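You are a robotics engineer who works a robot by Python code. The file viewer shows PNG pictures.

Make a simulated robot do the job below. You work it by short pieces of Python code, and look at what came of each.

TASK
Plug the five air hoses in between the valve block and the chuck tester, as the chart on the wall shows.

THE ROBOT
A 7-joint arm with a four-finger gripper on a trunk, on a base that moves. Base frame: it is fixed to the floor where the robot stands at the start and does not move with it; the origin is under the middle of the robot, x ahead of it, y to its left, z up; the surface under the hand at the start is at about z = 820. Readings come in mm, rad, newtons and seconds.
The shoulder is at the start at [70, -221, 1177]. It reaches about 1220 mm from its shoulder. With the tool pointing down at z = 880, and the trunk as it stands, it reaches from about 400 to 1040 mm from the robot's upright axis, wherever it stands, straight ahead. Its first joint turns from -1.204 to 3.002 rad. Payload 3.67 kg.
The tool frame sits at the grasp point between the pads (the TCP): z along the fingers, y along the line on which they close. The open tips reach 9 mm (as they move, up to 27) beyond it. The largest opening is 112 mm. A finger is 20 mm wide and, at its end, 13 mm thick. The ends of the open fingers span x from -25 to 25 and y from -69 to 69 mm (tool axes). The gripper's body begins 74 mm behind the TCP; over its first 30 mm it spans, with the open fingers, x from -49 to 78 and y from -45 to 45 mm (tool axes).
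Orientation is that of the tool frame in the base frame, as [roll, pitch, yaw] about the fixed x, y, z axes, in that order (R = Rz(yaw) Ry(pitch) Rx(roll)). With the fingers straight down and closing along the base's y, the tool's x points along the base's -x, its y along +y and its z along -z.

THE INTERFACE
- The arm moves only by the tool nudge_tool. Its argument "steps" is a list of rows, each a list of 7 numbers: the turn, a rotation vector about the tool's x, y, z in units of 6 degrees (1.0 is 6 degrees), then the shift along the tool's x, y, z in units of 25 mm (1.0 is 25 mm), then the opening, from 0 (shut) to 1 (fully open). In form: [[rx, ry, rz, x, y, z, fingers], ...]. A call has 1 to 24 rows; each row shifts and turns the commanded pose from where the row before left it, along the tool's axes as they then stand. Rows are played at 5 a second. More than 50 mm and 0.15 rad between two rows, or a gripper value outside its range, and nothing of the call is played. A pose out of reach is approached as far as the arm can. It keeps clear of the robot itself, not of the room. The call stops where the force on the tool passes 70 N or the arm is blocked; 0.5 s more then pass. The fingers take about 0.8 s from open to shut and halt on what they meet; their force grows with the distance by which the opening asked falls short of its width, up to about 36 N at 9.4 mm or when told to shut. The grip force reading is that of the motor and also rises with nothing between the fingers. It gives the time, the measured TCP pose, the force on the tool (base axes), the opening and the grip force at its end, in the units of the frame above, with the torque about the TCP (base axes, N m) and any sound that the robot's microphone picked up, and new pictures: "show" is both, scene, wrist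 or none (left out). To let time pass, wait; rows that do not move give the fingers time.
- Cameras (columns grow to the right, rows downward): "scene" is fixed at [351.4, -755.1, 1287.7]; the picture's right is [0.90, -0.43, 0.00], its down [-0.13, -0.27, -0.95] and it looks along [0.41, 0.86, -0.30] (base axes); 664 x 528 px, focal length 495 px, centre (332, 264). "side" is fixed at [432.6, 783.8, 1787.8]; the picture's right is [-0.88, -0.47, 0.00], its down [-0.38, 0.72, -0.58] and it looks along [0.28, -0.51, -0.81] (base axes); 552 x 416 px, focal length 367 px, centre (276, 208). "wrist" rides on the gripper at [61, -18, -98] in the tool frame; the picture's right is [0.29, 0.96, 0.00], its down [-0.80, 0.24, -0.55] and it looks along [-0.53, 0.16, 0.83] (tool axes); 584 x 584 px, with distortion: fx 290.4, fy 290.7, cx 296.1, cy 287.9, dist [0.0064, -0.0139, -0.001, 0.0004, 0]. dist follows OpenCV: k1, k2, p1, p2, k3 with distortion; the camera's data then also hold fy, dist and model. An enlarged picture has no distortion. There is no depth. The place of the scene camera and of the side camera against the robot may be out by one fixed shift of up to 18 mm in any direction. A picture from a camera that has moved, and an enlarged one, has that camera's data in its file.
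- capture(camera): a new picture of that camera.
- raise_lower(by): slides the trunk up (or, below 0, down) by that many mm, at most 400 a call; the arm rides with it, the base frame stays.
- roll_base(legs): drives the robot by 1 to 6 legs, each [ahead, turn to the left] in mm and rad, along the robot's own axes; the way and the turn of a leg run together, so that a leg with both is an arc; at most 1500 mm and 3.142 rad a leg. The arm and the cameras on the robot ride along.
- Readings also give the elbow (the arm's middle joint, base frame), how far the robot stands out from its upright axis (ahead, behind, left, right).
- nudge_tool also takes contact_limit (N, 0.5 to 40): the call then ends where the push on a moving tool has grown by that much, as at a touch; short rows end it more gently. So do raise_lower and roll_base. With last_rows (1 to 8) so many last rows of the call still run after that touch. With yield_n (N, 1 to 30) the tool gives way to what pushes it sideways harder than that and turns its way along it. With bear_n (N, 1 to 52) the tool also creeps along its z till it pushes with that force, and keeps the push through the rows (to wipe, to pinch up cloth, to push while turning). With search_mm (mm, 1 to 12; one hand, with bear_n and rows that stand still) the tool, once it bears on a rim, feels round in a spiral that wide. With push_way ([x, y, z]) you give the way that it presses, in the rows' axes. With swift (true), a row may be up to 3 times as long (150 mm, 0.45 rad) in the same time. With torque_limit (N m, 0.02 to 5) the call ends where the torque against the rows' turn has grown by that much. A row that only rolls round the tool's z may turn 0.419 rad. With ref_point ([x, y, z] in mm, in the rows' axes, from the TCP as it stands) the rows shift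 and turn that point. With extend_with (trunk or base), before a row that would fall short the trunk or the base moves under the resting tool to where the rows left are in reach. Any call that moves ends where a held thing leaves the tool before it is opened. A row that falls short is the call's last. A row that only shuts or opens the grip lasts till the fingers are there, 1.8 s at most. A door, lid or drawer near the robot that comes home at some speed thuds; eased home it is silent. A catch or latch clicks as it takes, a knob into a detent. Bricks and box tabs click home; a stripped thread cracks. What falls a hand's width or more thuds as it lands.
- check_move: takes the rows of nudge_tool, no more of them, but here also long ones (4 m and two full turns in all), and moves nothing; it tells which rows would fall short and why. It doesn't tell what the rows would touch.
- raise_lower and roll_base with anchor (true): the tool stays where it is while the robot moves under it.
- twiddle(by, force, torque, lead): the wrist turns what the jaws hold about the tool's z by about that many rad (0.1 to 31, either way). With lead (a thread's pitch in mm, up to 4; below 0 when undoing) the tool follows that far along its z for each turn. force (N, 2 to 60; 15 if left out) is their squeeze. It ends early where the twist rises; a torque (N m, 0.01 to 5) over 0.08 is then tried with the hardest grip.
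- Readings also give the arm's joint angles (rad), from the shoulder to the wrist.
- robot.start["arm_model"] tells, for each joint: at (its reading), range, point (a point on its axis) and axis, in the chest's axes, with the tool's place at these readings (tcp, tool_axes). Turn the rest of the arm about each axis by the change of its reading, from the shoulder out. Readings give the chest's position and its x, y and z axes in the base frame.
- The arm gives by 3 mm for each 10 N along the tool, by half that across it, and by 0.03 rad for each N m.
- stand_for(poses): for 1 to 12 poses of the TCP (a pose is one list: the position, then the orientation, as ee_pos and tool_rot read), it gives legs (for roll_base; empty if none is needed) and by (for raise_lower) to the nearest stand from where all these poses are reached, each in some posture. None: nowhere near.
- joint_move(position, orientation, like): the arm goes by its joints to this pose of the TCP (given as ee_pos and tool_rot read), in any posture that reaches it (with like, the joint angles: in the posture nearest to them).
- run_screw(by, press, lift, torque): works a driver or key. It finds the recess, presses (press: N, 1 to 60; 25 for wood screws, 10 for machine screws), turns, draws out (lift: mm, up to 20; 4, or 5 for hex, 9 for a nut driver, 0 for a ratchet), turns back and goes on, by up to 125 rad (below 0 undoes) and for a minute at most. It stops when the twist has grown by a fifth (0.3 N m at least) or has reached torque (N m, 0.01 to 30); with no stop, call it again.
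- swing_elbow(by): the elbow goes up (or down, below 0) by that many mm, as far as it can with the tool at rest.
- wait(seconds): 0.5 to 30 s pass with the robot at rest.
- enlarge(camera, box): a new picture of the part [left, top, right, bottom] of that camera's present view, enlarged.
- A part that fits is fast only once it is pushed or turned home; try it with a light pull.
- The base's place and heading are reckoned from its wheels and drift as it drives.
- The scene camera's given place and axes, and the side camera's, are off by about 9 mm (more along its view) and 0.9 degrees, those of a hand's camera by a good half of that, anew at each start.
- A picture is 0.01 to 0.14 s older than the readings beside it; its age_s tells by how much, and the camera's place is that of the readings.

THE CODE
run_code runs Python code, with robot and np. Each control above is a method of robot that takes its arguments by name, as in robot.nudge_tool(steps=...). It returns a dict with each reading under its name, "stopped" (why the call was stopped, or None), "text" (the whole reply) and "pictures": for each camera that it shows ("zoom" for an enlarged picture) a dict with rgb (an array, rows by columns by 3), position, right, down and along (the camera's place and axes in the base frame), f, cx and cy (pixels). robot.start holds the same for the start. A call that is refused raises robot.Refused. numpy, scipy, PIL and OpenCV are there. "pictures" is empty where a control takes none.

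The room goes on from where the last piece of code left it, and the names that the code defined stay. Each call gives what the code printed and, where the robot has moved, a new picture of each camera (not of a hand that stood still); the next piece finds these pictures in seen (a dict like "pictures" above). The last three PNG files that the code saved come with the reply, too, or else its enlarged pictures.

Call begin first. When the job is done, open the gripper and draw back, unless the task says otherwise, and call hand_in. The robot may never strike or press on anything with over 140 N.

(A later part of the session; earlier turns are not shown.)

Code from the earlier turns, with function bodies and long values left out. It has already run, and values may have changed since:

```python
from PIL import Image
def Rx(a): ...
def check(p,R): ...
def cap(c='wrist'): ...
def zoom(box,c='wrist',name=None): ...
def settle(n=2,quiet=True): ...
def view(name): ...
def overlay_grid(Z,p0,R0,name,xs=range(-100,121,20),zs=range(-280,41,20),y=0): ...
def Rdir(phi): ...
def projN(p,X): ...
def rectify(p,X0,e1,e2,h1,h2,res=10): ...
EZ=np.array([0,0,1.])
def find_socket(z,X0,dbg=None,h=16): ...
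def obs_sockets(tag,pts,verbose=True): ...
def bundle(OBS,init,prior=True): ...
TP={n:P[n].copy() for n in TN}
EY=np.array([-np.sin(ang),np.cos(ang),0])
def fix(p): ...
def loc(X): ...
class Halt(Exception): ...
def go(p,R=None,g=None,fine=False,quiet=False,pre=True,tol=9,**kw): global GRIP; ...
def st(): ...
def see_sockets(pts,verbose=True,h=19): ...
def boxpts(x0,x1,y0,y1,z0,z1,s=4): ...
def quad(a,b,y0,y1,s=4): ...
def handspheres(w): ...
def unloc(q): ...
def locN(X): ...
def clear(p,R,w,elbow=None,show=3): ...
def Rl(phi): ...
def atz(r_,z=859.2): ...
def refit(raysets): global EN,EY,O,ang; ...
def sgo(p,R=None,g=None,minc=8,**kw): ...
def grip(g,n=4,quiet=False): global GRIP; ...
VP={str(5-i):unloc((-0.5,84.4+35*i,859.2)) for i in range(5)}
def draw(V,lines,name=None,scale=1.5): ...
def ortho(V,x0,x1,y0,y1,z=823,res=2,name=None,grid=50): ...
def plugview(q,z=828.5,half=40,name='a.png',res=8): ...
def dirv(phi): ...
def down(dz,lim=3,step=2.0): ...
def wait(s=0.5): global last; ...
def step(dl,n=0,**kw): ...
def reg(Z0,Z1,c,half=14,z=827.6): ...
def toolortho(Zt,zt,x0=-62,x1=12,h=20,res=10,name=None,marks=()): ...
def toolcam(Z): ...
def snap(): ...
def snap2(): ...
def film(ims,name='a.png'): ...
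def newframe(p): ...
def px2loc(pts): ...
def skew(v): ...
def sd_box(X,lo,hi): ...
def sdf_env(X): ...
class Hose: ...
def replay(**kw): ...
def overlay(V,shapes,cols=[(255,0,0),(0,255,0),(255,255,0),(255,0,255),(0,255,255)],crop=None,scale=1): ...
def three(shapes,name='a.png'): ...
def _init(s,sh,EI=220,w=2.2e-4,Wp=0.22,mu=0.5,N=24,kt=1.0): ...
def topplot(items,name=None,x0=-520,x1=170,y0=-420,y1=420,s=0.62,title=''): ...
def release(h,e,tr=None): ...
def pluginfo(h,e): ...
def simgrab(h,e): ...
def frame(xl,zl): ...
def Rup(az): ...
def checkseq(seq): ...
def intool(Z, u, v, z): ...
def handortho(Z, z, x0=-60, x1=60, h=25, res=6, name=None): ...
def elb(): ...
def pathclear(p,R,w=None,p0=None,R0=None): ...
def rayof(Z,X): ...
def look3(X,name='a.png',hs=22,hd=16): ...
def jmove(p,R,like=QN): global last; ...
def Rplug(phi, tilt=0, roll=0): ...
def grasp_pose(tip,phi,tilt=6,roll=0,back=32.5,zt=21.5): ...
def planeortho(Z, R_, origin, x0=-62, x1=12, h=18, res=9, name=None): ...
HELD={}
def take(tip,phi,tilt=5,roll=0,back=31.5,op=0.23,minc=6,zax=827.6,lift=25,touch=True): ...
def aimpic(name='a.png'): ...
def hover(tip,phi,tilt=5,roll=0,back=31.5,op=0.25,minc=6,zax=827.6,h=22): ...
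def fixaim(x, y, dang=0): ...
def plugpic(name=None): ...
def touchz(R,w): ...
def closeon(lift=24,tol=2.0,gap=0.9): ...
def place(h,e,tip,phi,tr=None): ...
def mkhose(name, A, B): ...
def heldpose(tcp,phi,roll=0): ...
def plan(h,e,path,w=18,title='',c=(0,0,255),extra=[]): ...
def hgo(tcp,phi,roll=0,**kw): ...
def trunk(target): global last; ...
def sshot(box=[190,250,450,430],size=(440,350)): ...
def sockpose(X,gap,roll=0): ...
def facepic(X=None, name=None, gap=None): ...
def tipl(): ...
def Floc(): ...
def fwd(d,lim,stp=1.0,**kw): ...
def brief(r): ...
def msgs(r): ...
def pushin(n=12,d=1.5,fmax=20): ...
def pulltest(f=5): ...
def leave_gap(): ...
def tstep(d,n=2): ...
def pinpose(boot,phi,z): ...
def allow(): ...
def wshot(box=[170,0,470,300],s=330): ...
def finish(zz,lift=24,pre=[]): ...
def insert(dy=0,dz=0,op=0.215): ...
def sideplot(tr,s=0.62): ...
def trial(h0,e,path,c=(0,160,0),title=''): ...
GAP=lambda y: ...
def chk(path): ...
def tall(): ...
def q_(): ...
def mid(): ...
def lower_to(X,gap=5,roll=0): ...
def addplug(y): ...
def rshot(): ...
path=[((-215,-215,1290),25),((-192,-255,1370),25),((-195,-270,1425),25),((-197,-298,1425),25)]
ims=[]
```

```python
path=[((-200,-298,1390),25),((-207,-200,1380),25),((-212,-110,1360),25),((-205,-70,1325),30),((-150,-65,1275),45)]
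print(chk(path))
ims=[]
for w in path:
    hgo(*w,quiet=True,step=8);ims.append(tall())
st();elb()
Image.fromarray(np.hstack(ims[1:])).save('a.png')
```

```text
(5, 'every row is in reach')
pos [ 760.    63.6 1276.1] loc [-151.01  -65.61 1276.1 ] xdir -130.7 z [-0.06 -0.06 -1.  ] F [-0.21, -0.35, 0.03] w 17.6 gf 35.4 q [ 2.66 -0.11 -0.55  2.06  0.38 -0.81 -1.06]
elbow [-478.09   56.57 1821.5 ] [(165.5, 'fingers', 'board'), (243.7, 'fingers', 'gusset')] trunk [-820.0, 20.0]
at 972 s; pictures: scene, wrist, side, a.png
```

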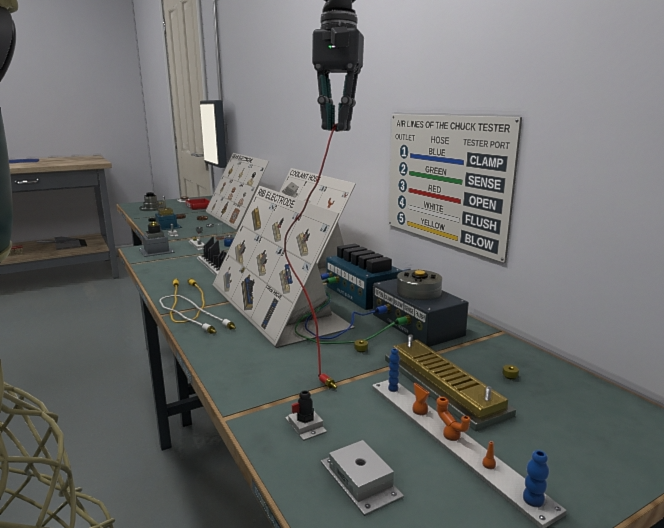

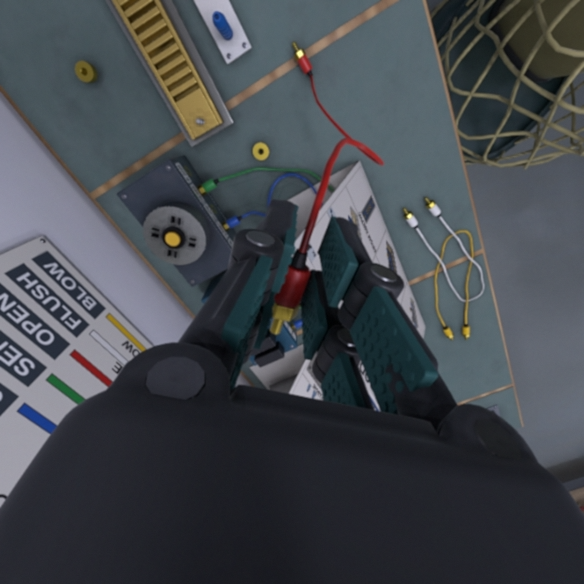

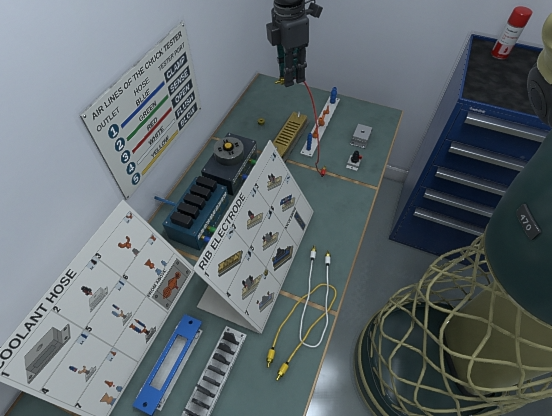

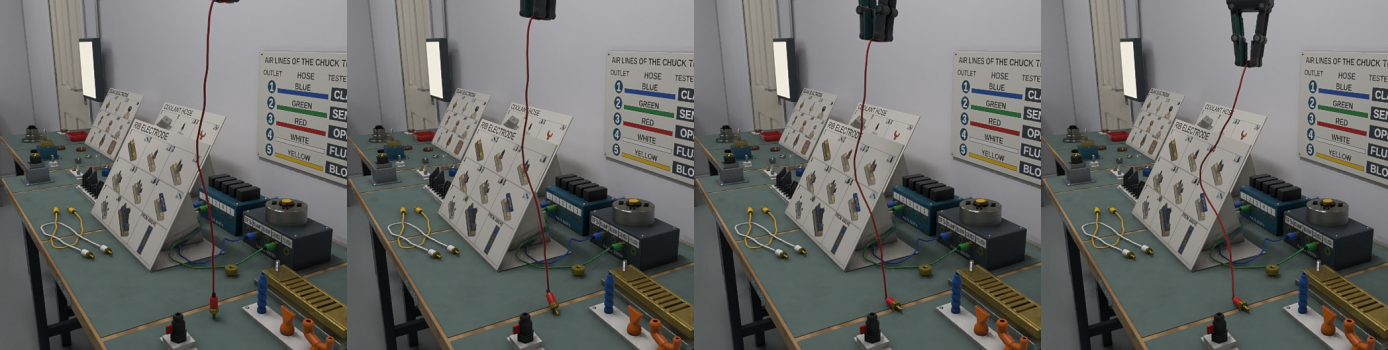

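```python
path=[((-62,-30,1200),70),((-48,50,1120),75),((-48,115,1030),75),((-50,150,965),70)]
print(chk(path))
ims=[]
for w in path:
    hgo(*w,quiet=True,step=10);ims.append(tall())
st();elb()
Image.fromarray(np.hstack(ims)).save('a.png')
```

```text
(4, 'every row is in reach')
pos [842.5 286.1 964.6] loc [-51.66 149.89 964.6 ] xdir -105.3 z [-0.02 -0.08 -1.  ] F [-0.18, 0.16, -0.11] w 17.6 gf 35.9 q [ 2.07 -0.12 -0.23  1.65  0.41 -0.54 -1.15]
elbow [-304.32  162.74 1589.2 ] [(17.8, 'body', 'board'), (42.4, 'cam', 'board')] trunk [-820.0, 20.0]
at 985 s; pictures: scene, wrist, side, a.png
```

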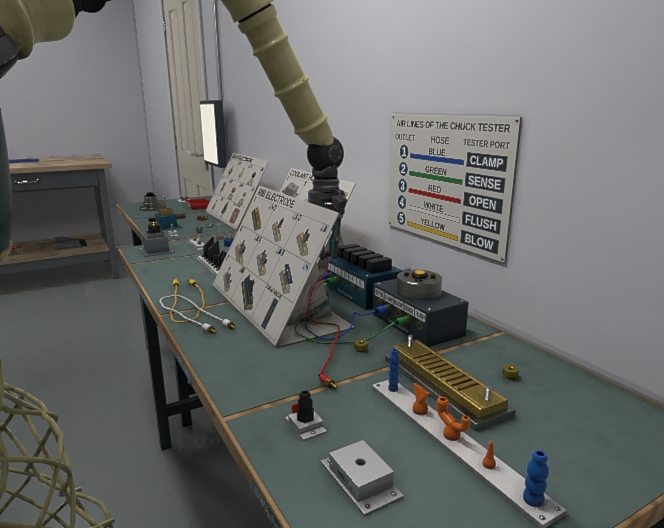

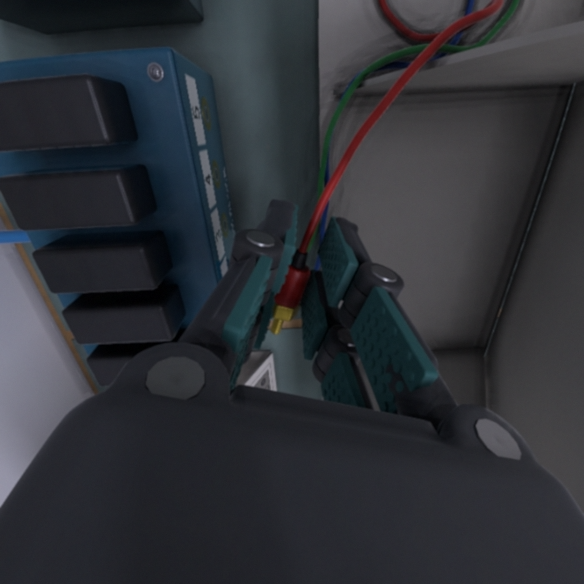

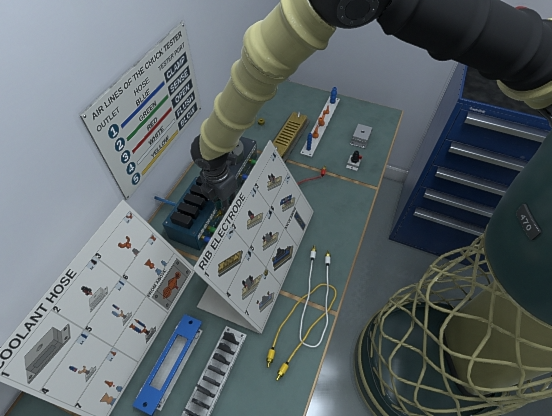

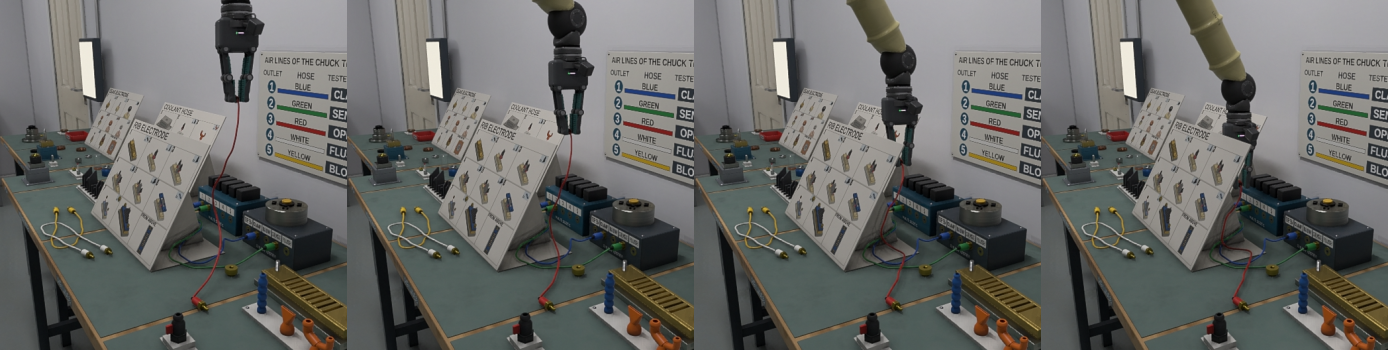

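```python
hgo((-54,158,918),40)
p,R=sockpose(VP['3']+EY*1.0,6)
sgo(p+EZ*20,R,step=10,rstep=0.06)
lower_to(VP['3']+EY*1.0,6);
```

```text
pos [839.9 295.  917.4] loc [-53.57 158.97 917.4 ] xdir -135.7 z [-0.06 -0.06 -1.  ] F [0.15, 0.14, -0.36] w 17.6 gf 36.3 q [ 1.97 -0.17 -0.29  1.59  0.6  -0.58 -0.75]
    path clearance (18.0, 'body', 'board', 0.17) now [(23.5, 'fingers', 'plugs')]
pos [846.5 290.8 902.1] loc [-47.31 154.27 902.1 ] xdir -175.6 z [-0.09 -0.01 -1.  ] F [0.13, -0.1, 0.14] w 17.6 gf 36.2 q [ 1.92 -0.21 -0.38  1.57  0.85 -0.65 -0.26]
    path clearance (9.6, 'fingers', 'plugs', 1.0) now [(9.7, 'fingers', 'plugs')]
[ -7.86 155.49 860.15] [ 0.35 -0.4  -0.13]
at 993 s; pictures: scene, wrist, side, a.png
```

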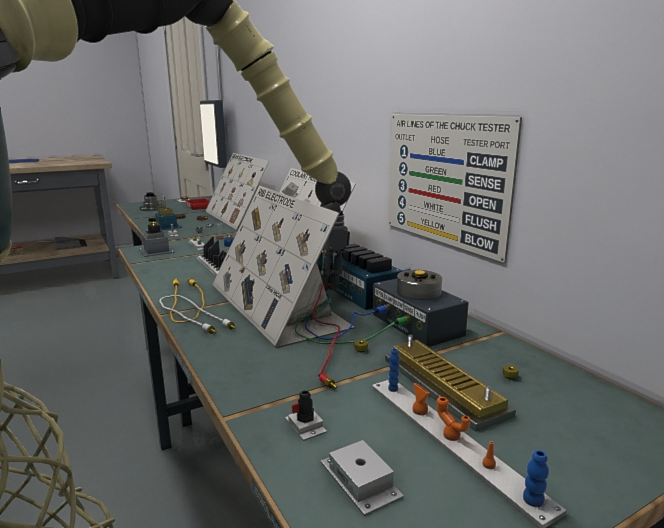

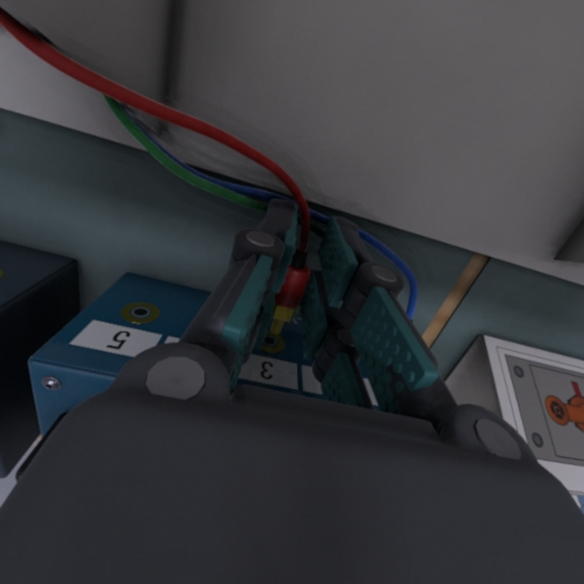

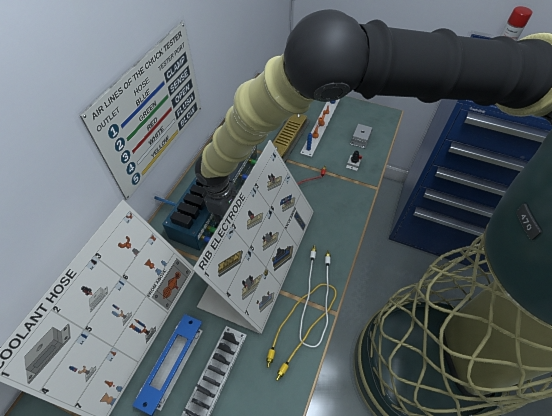

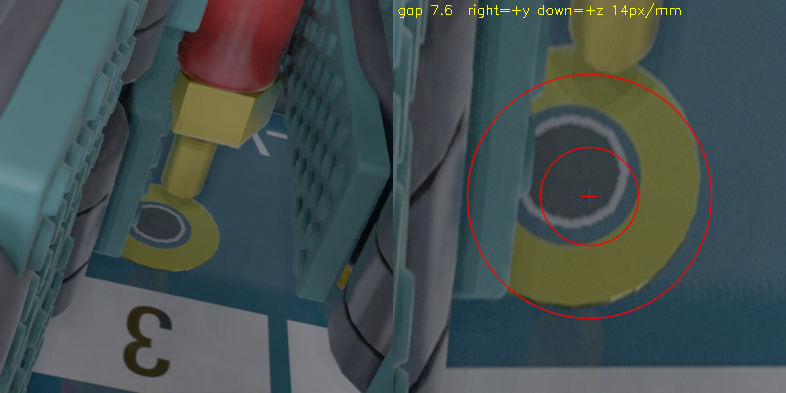

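```python
insert(-1.0,-1.1,op=0.208)
```

```text
t 997.0 F [-0.7, 0.1, 1.3] ['stopped in row 12: the force on the tool changed by as much as was asked; the commanded pose now lies on the r']
touch [  0.97 155.   858.24] [-1.17  0.08  0.98]
10 [ 13.33 154.14 857.71] [-9.93 -0.27 -0.86] ['heard: snap']
home [ 13.5  154.28 857.65] [-21.39  -1.49   2.61] snap True
pull [ 13.52 154.25 857.81] [ 5.31  2.56 -0.53] []
relaxed [ 13.49 154.27 857.68] [-0.28  0.14  0.93]
23.0 [-0.18  0.13  0.36]
at 1027 s; pictures: scene, wrist, side, a.png
```

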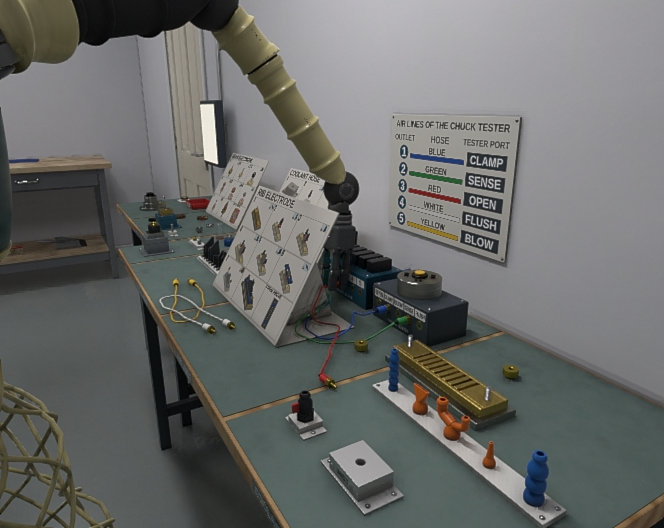

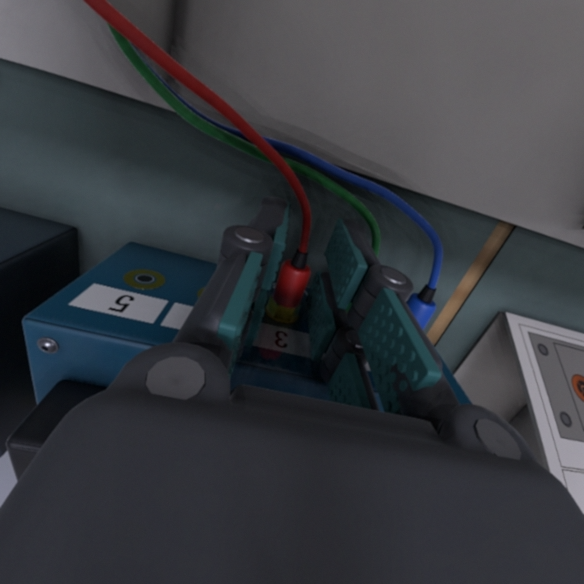

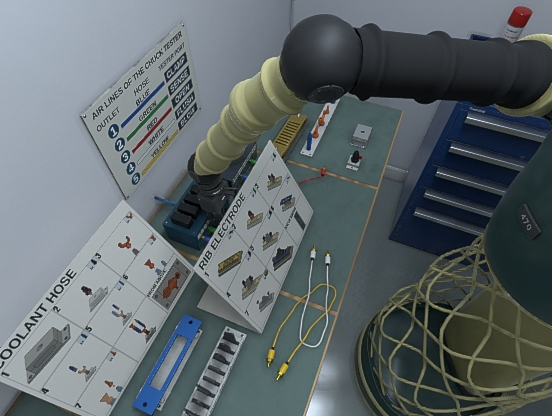

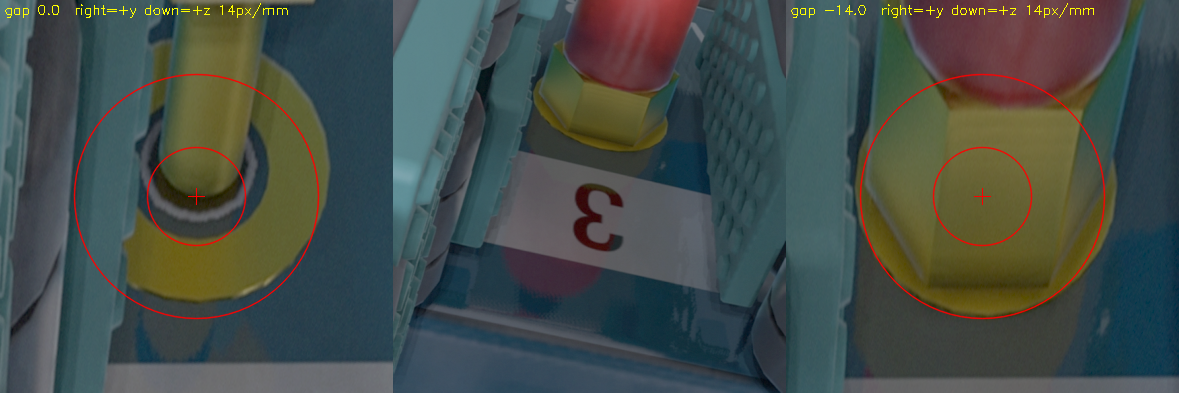

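```python
leave_gap();addplug(154.4)
grip(0.5,4,quiet=True)
sgo(unloc((-200,-150,1000)),Rplug(10,0),step=25,quiet=True)
trunk(150)
sgo(unloc((-235,-190,960)),Rplug(-50,0),step=25);elb()
Z=plugview((-240,-180),z=827,half=65,res=5,name='a.png')
```

```text
pos [687.3 -66.5 960.5] loc [-233.49 -189.75  960.5 ] xdir 134.5 z [ 0. -0. -1.] F [-0.65, 0.02, -0.04] w 55.9 gf 0.0 q [ 2.42  0.09 -0.7   2.29  1.1  -0.44 -0.33]
    path clearance (72.0, 'fingers', 'rack', 1.0) now [(73.3, 'fingers', 'rack')]
elbow [-348.24    2.74 1609.6 ] [(73.3, 'fingers', 'rack'), (130.6, 'fingers', 'board')] trunk [-690.0, 150.0]
at 1049 s; pictures: scene, wrist, side, a.png
```

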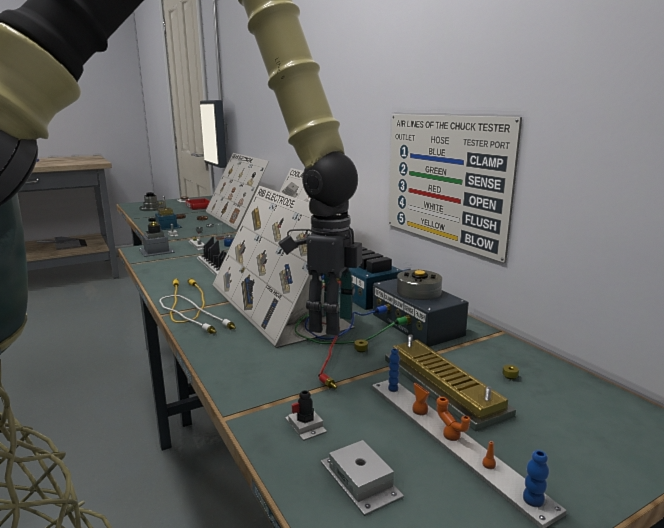

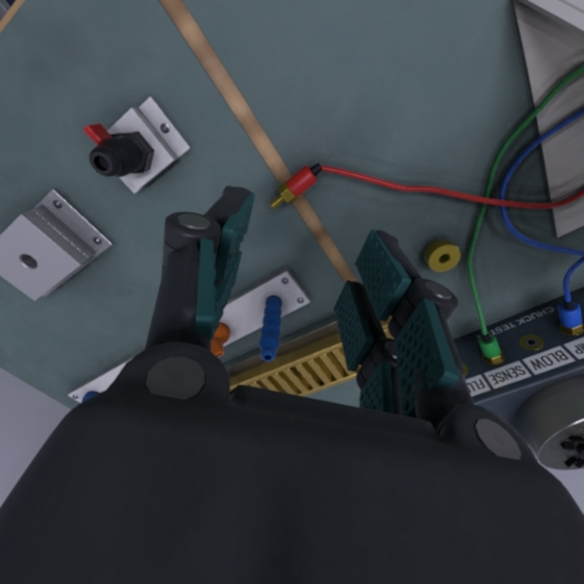

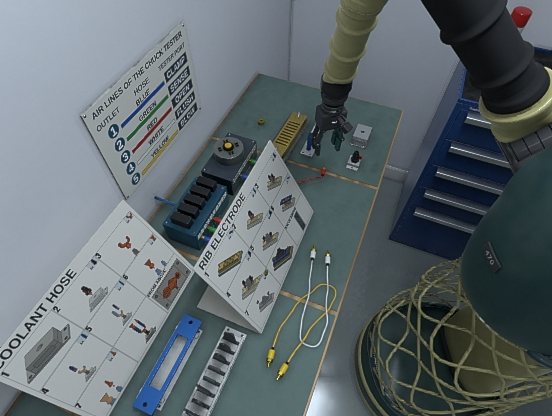

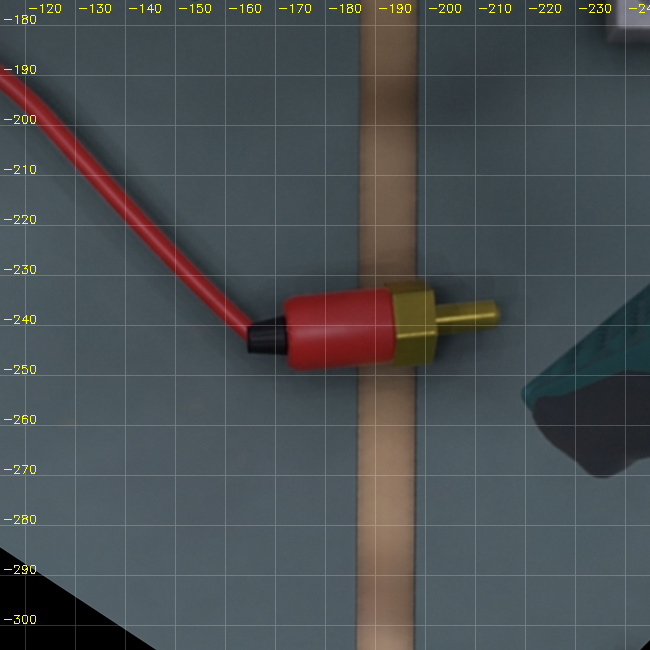

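```python
V=fix(cap());ortho(V,-330,20,-260,120,z=825,res=2,name='b.png')
trunk(175)
hover((-237.5,-214.5),-84.5,tilt=5,h=24);elb()
```

```text
pos [677.2 -47.5 874.3] loc [-242.1  -170.03  874.3 ] xdir 99.9 z [-0.02  0.09 -1.  ] F [0.35, 0.02, -0.09] w 28.1 gf 0.0 q [ 2.31  0.15 -0.64  2.28  1.36 -0.47  0.03]
    path clearance (64.9, 'fingers', 'rack', 0.88) now [(65.4, 'fingers', 'rack')]
at grasp (57.0, 'body', 'rack', 1.0)
elbow [-301.07  -11.13 1539.5 ] [(65.4, 'fingers', 'rack'), (70.0, 'body', 'rack')] trunk [-665.0, 175.0]
at 1054 s; pictures: scene, wrist, side, b.png, a.png
```

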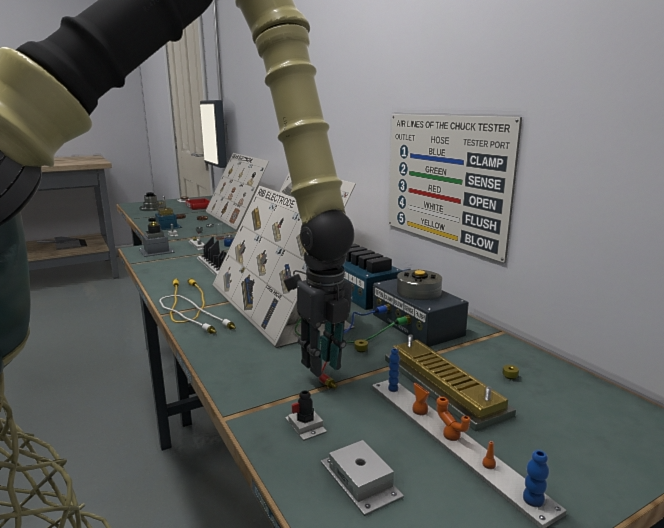

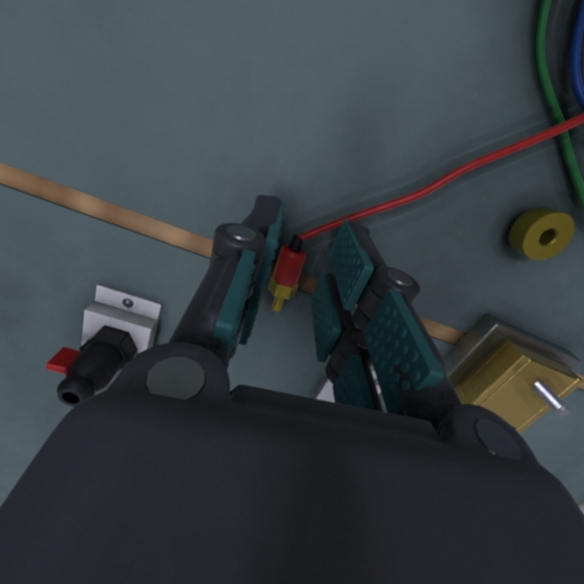

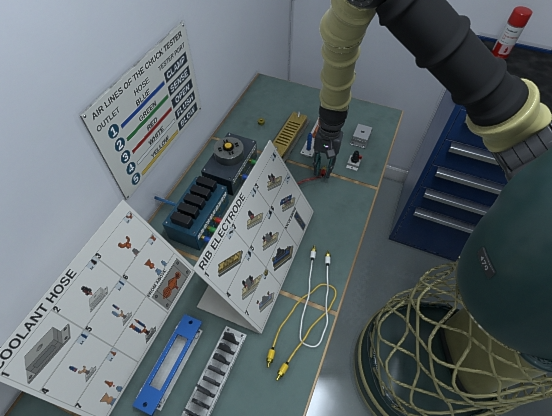

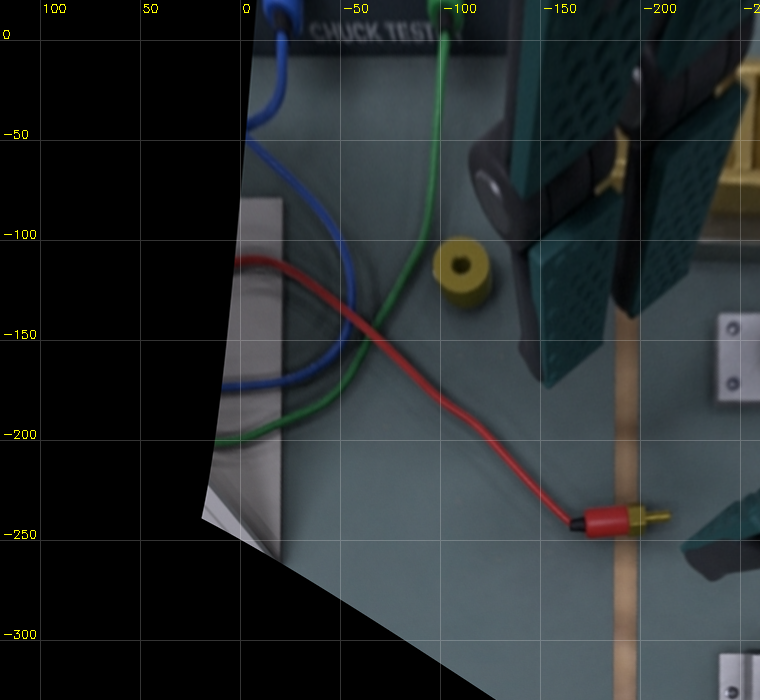

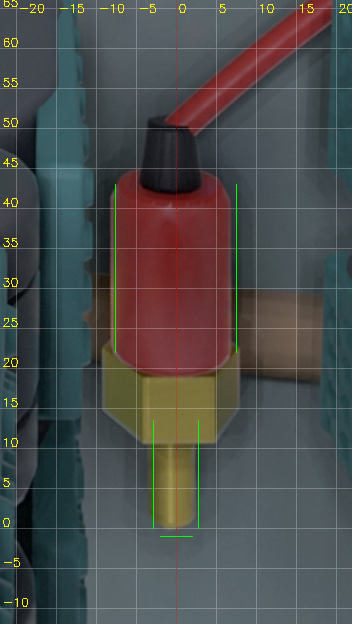

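```python
fixaim(0.6,-0.4,0)
closeon()
```

```text
t 1059.6 F [-0.1, 0.4, 1.3] ['stopped in row 16: the force on the tool changed by as much as was asked; the commanded pose now lies on the r']
touch z 848.7 planned 849.8 [-0.1, 0.4, 1.3]
pos [676.1 -46.8 851.2] loc [-243.14 -169.24  851.2 ] xdir 99.9 z [-0.02  0.09 -1.  ] F [0.0, 0.48, 0.39] w 17.6 gf 35.5 q [ 2.28  0.2  -0.61  2.27  1.42 -0.42 -0.04]
pos [674.6 -47.8 874. ] loc [-244.71 -170.13  874.  ] xdir 99.9 z [-0.02  0.09 -1.  ] F [-0.29, 0.03, 0.16] w 17.6 gf 36.1 q [ 2.31  0.16 -0.64  2.28  1.36 -0.46  0.03]
tip in tool [-46.38   1.3   18.73]
at 1064 s; pictures: scene, wrist, side, a.png
```

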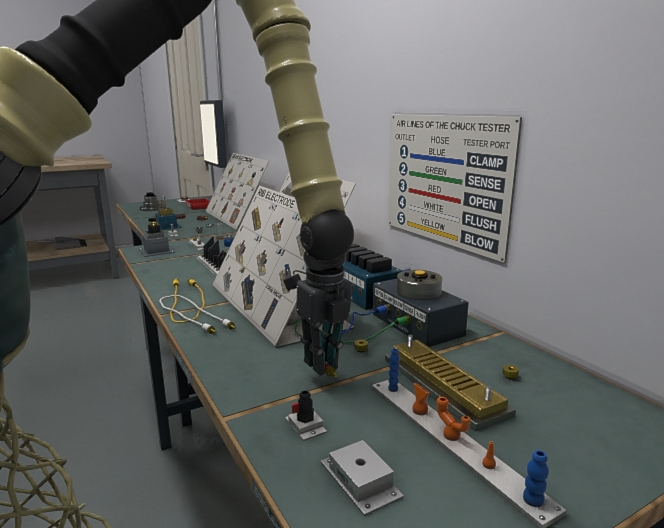

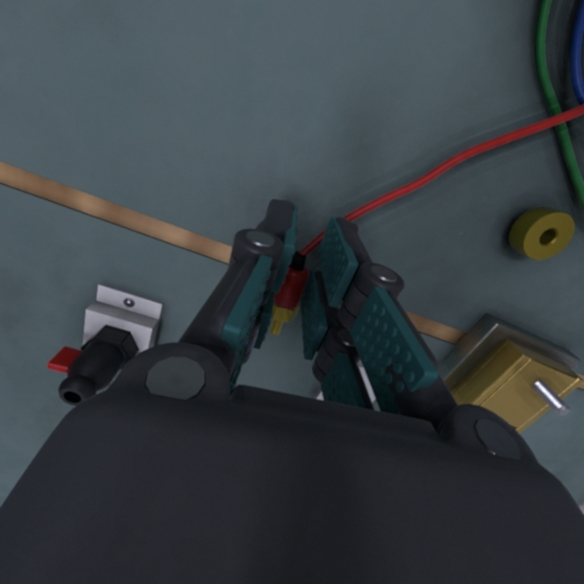

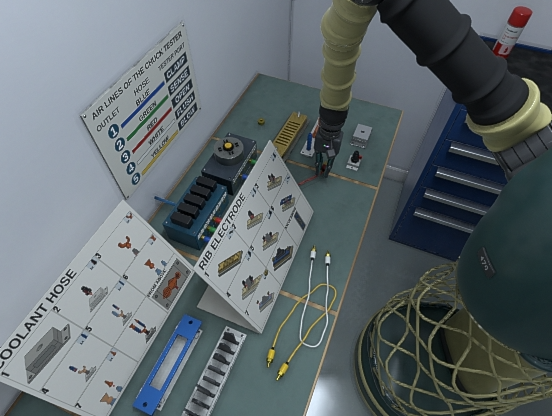

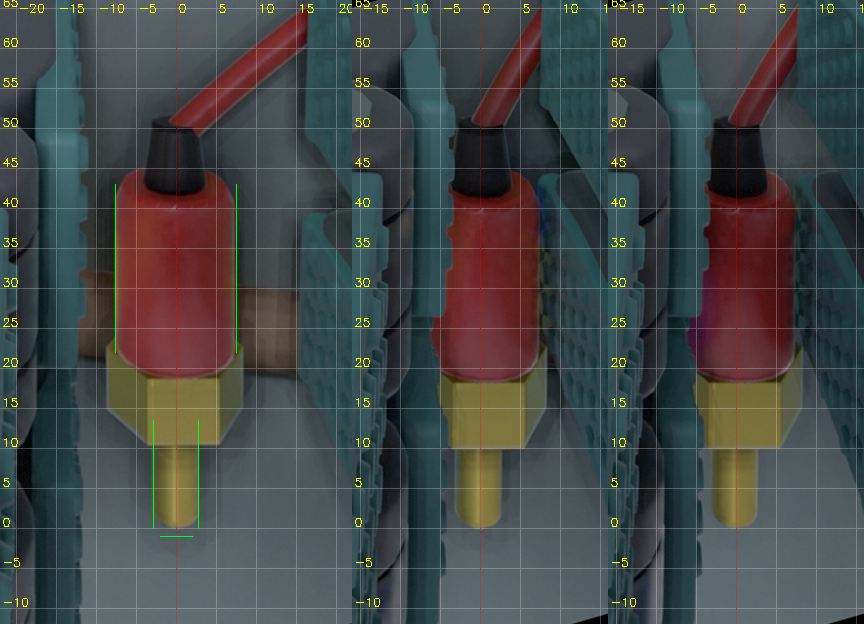

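```python
HELD['o']=HELD['o']+0.8*HELD['B'][:,0]
path=[((-295,-205,940),-84),((-270,-200,965),-40),((-200,-180,975),-10),((-130,-140,965),0)]
print(chk(path))
ims=[]
for w in path:
    hgo(*w,quiet=True);ims.append(sshot([230,250,450,400],(440,300)))
st();elb()
Image.fromarray(np.vstack([np.hstack(ims[:2]),np.hstack(ims[2:])])).save('a.png')
```

```text
(6, 'every row is in reach')
pos [787.2 -10.7 965.8] loc [-129.6  -141.78  965.8 ] xdir -175.4 z [-0.08 -0.01 -1.  ] F [-0.07, 0.43, -0.07] w 17.6 gf 35.8 q [ 2.38  0.05 -0.63  2.02  0.66 -0.65 -0.65]
elbow [-341.6    30.41 1571.  ] [(79.7, 'body', 'board'), (86.8, 'fingers', 'board')] trunk [-665.0, 175.0]
at 1076 s; pictures: scene, wrist, side, a.png
```

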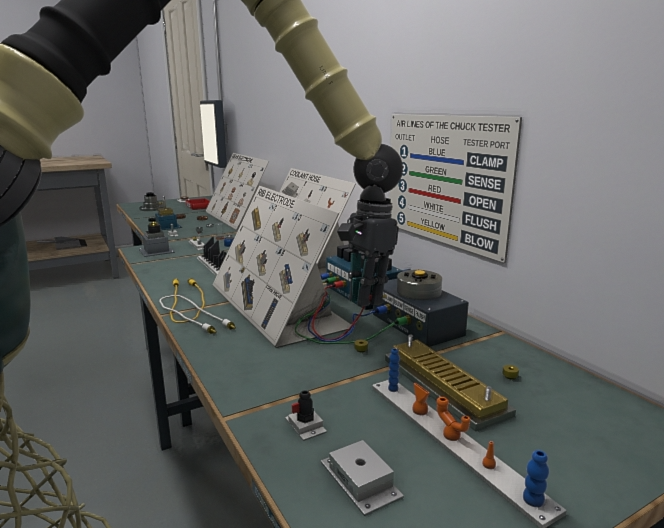

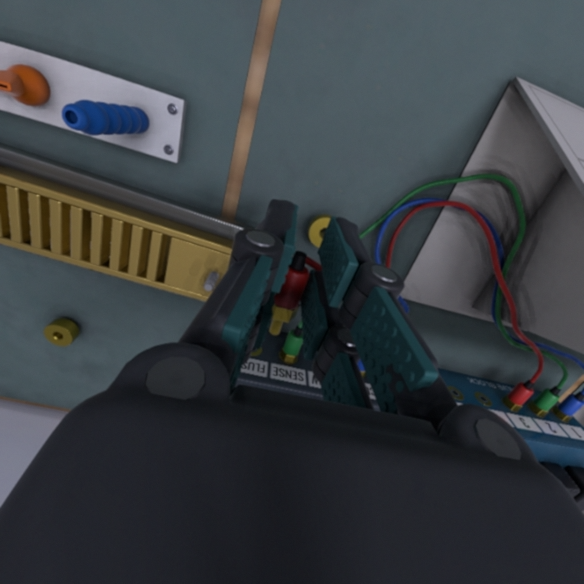

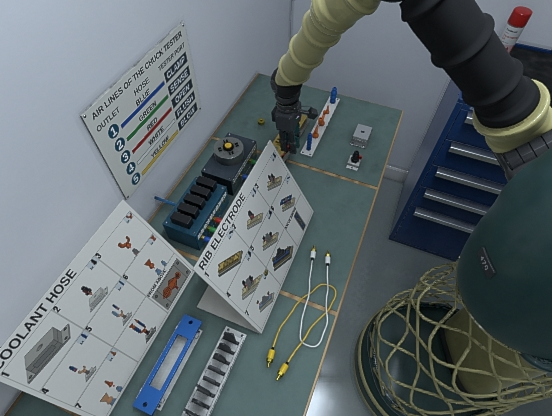

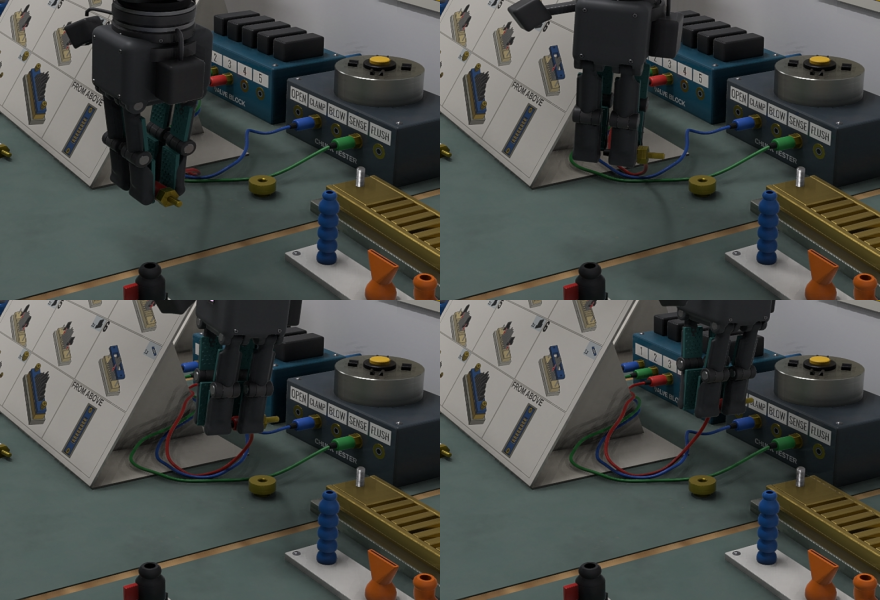

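```python
ims=[]
for w in [((-75,-90,930),0),((-58,-40,915),0)]:
    hgo(*w,quiet=True);ims.append(sshot([230,250,450,400],(440,300)))
p,R=sockpose(TP['OPEN'],6)
sgo(p+EZ*22,R,step=10);ims.append(sshot([230,250,450,400],(440,300)))
lower_to(TP['OPEN'],6);ims.append(sshot([230,250,450,400],(440,300)))
Image.fromarray(np.vstack([np.hstack(ims[:2]),np.hstack(ims[2:])])).save('b.png')
```

```text
pos [857.4 138.  905.6] loc [-48.18   1.08 905.6 ] xdir -175.8 z [-0.09 -0.   -1.  ] F [-0.1, 0.07, -0.07] w 17.6 gf 35.7 q [ 2.2  -0.07 -0.5   1.78  0.72 -0.73 -0.42]
    path clearance (9.6, 'fingers', 'plugs', 0.75) now [(13.2, 'fingers', 'plugs')]
[ -7.88   0.15 859.46] [ 0.04 -0.05 -0.1 ]
at 1086 s; pictures: scene, wrist, side, a.png, b.png
```

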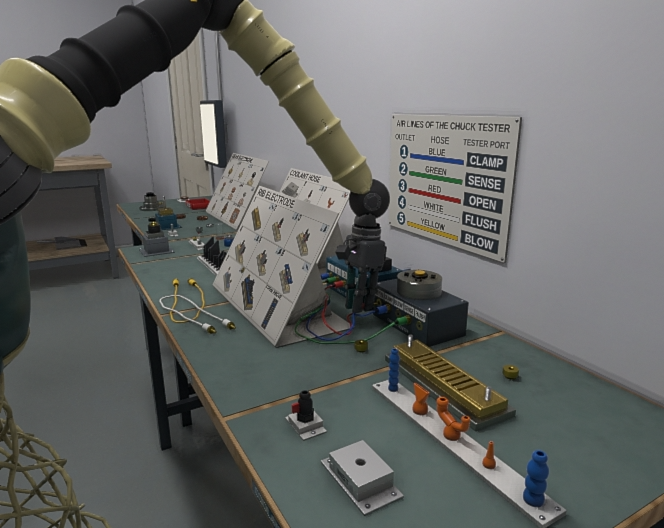

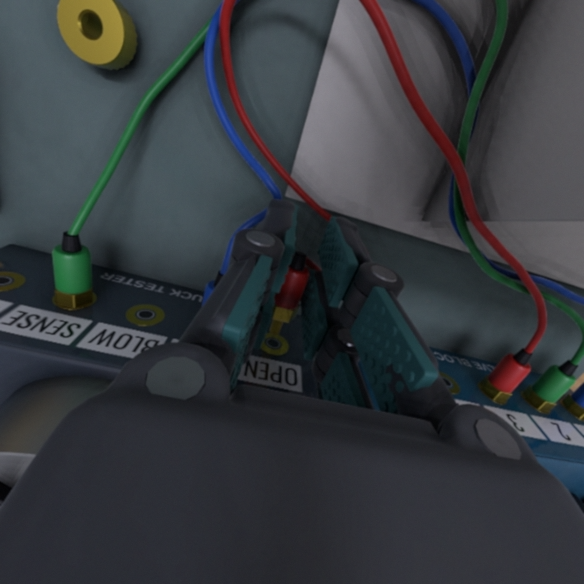

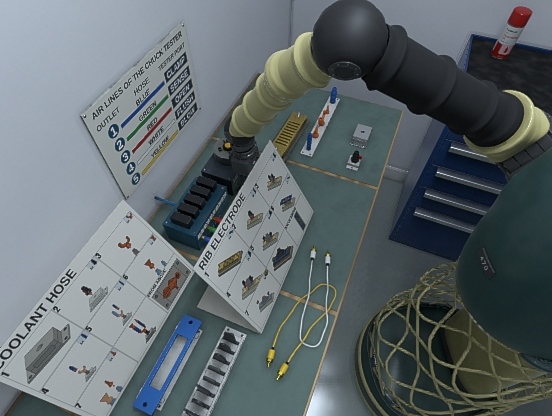

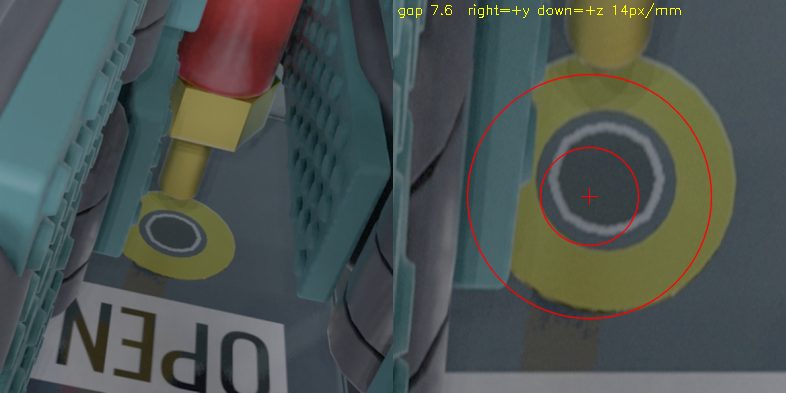

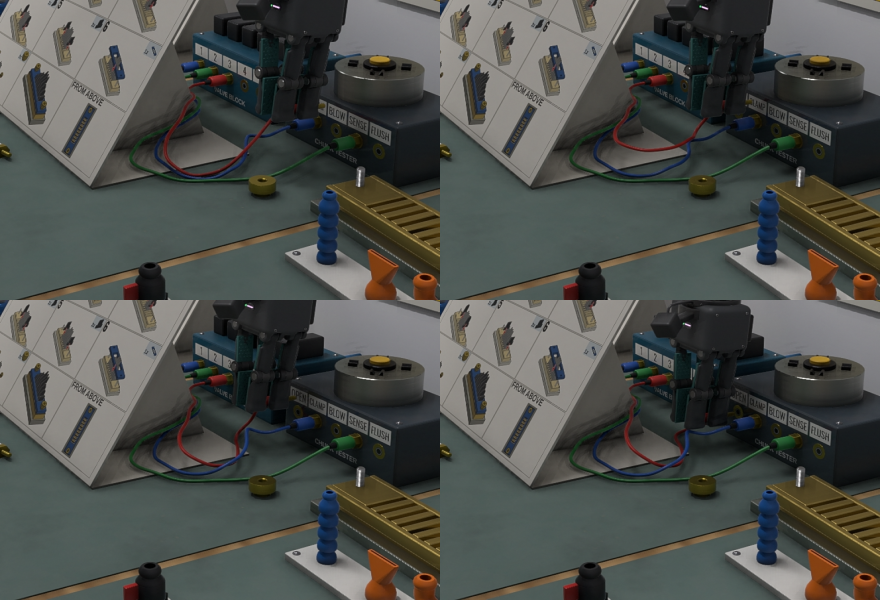

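```python
insert(1.0,-0.8,op=0.208)
```

```text
t 1089.5 F [-2.1, -0.2, 0.1] ['stopped in row 11: the force on the tool changed by as much as was asked; the commanded pose now lies on the r']
touch [ -0.5    0.06 858.77] [-2.71 -0.75  0.47]
Traceback (most recent call last):
  File "code136", line 2, in <module>
    insert(1.0,-0.8,op=0.208)
    ~~~~~~^^^^^^^^^^^^^^^^^^^
  File "code93", line 10, in insert
    Image.fromarray(np.vstack([f0,facepic(gap=-max(x,0))])).save('a.png');step((-3,0,0),2);raise Halt('blocked at %s %s'%(tipl(),F))
                                                                                           ^^^^^^^^^^^^^^^^^^^^^^^^^^^^^^^^^^^^^^^^^
Halt: blocked at [ -0.48   0.14 858.57] [-14.05  -0.29  -0.01]
at 1094 s; pictures: scene, wrist, side, a.png
```

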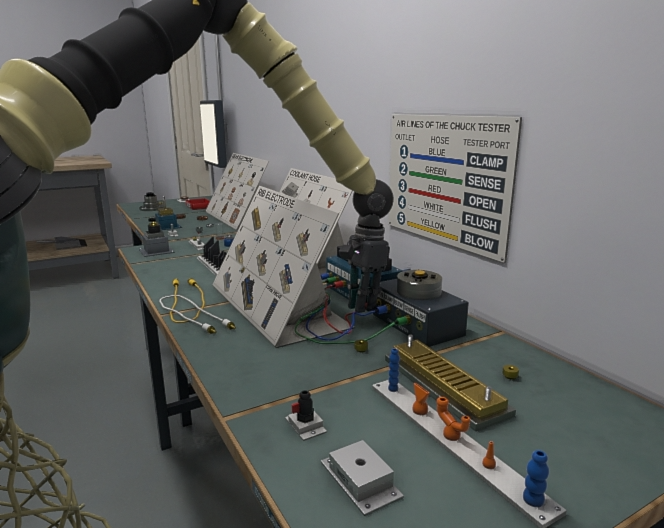

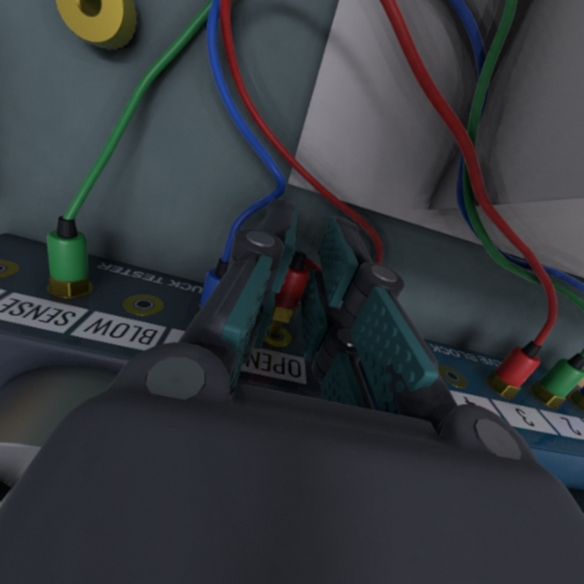

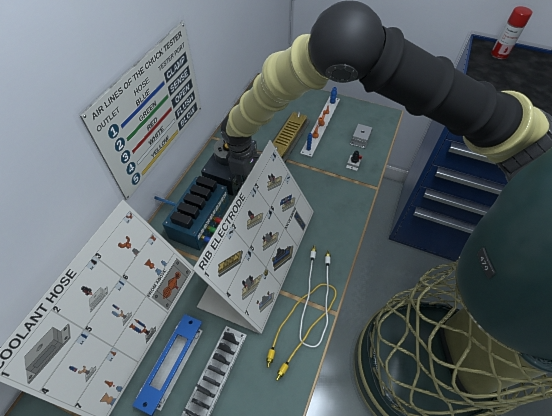

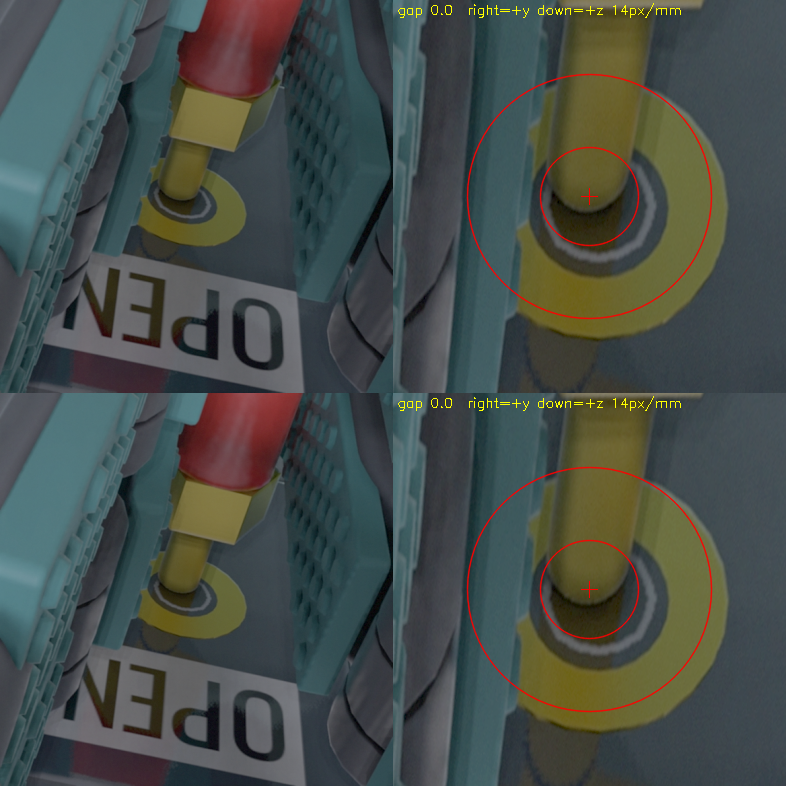

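```python
step((-3,0,0),3);print(tipl(),Floc())
step((0,1.0,0.3),3);print(tipl(),Floc())
facepic(name='a.png');
```

```text
[ -0.86   0.11 859.56] [-0.42 -0.06 -0.02]
[ -0.58   3.7  860.36] [ 0.15 -0.13  0.13]
at 1095 s; pictures: scene, wrist, side, a.png
```

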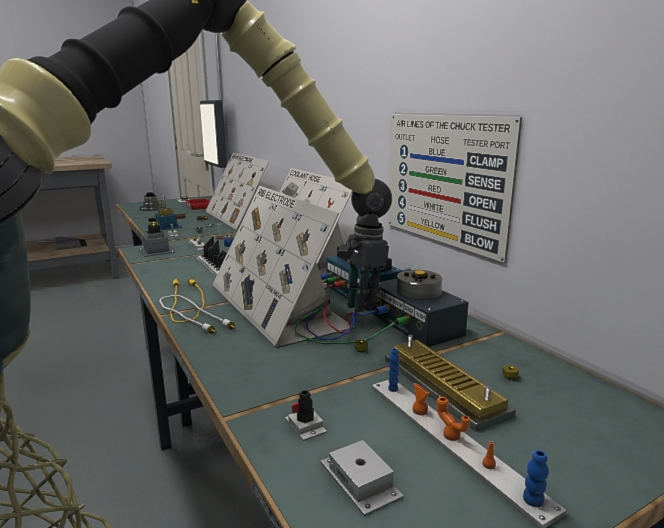

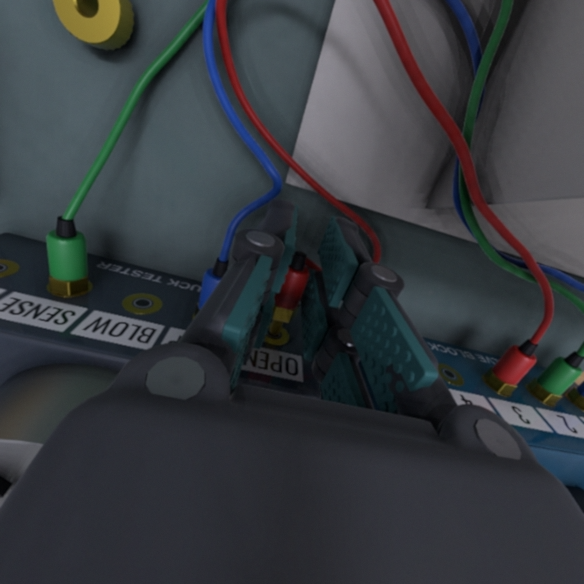

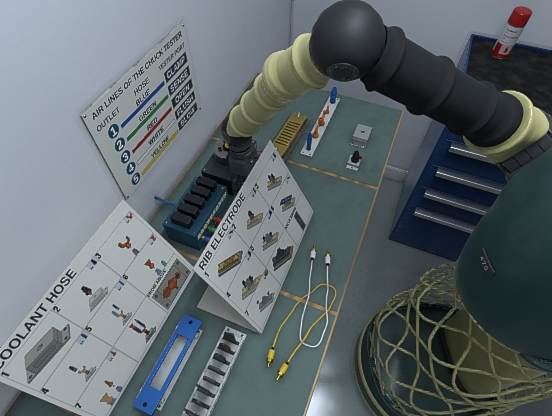

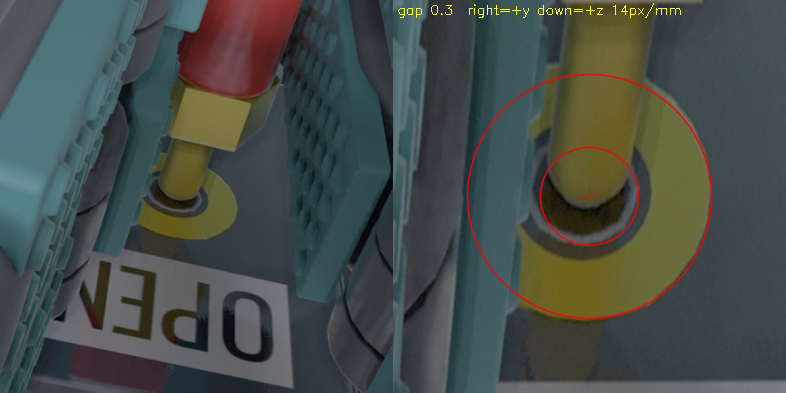

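```python
insert(-0.2,-0.2,op=0.208)
```

```text
t 1097.5 F [-1.3, 0.2, -0.1] ['stopped in row 3: the force on the tool changed by as much as was asked; the commanded pose now lies on the ro']
touch [ -0.02   2.69 857.42] [-2.25 -0.42 -0.15]
Traceback (most recent call last):
  File "code138", line 2, in <module>
    insert(-0.2,-0.2,op=0.208)
    ~~~~~~^^^^^^^^^^^^^^^^^^^^
  File "code93", line 10, in insert
    Image.fromarray(np.vstack([f0,facepic(gap=-max(x,0))])).save('a.png');step((-3,0,0),2);raise Halt('blocked at %s %s'%(tipl(),F))
                                                                                           ^^^^^^^^^^^^^^^^^^^^^^^^^^^^^^^^^^^^^^^^^
Halt: blocked at [  0.52   1.76 858.45] [-13.38   1.05   2.2 ]
at 1102 s; pictures: scene, wrist, side, a.png
```

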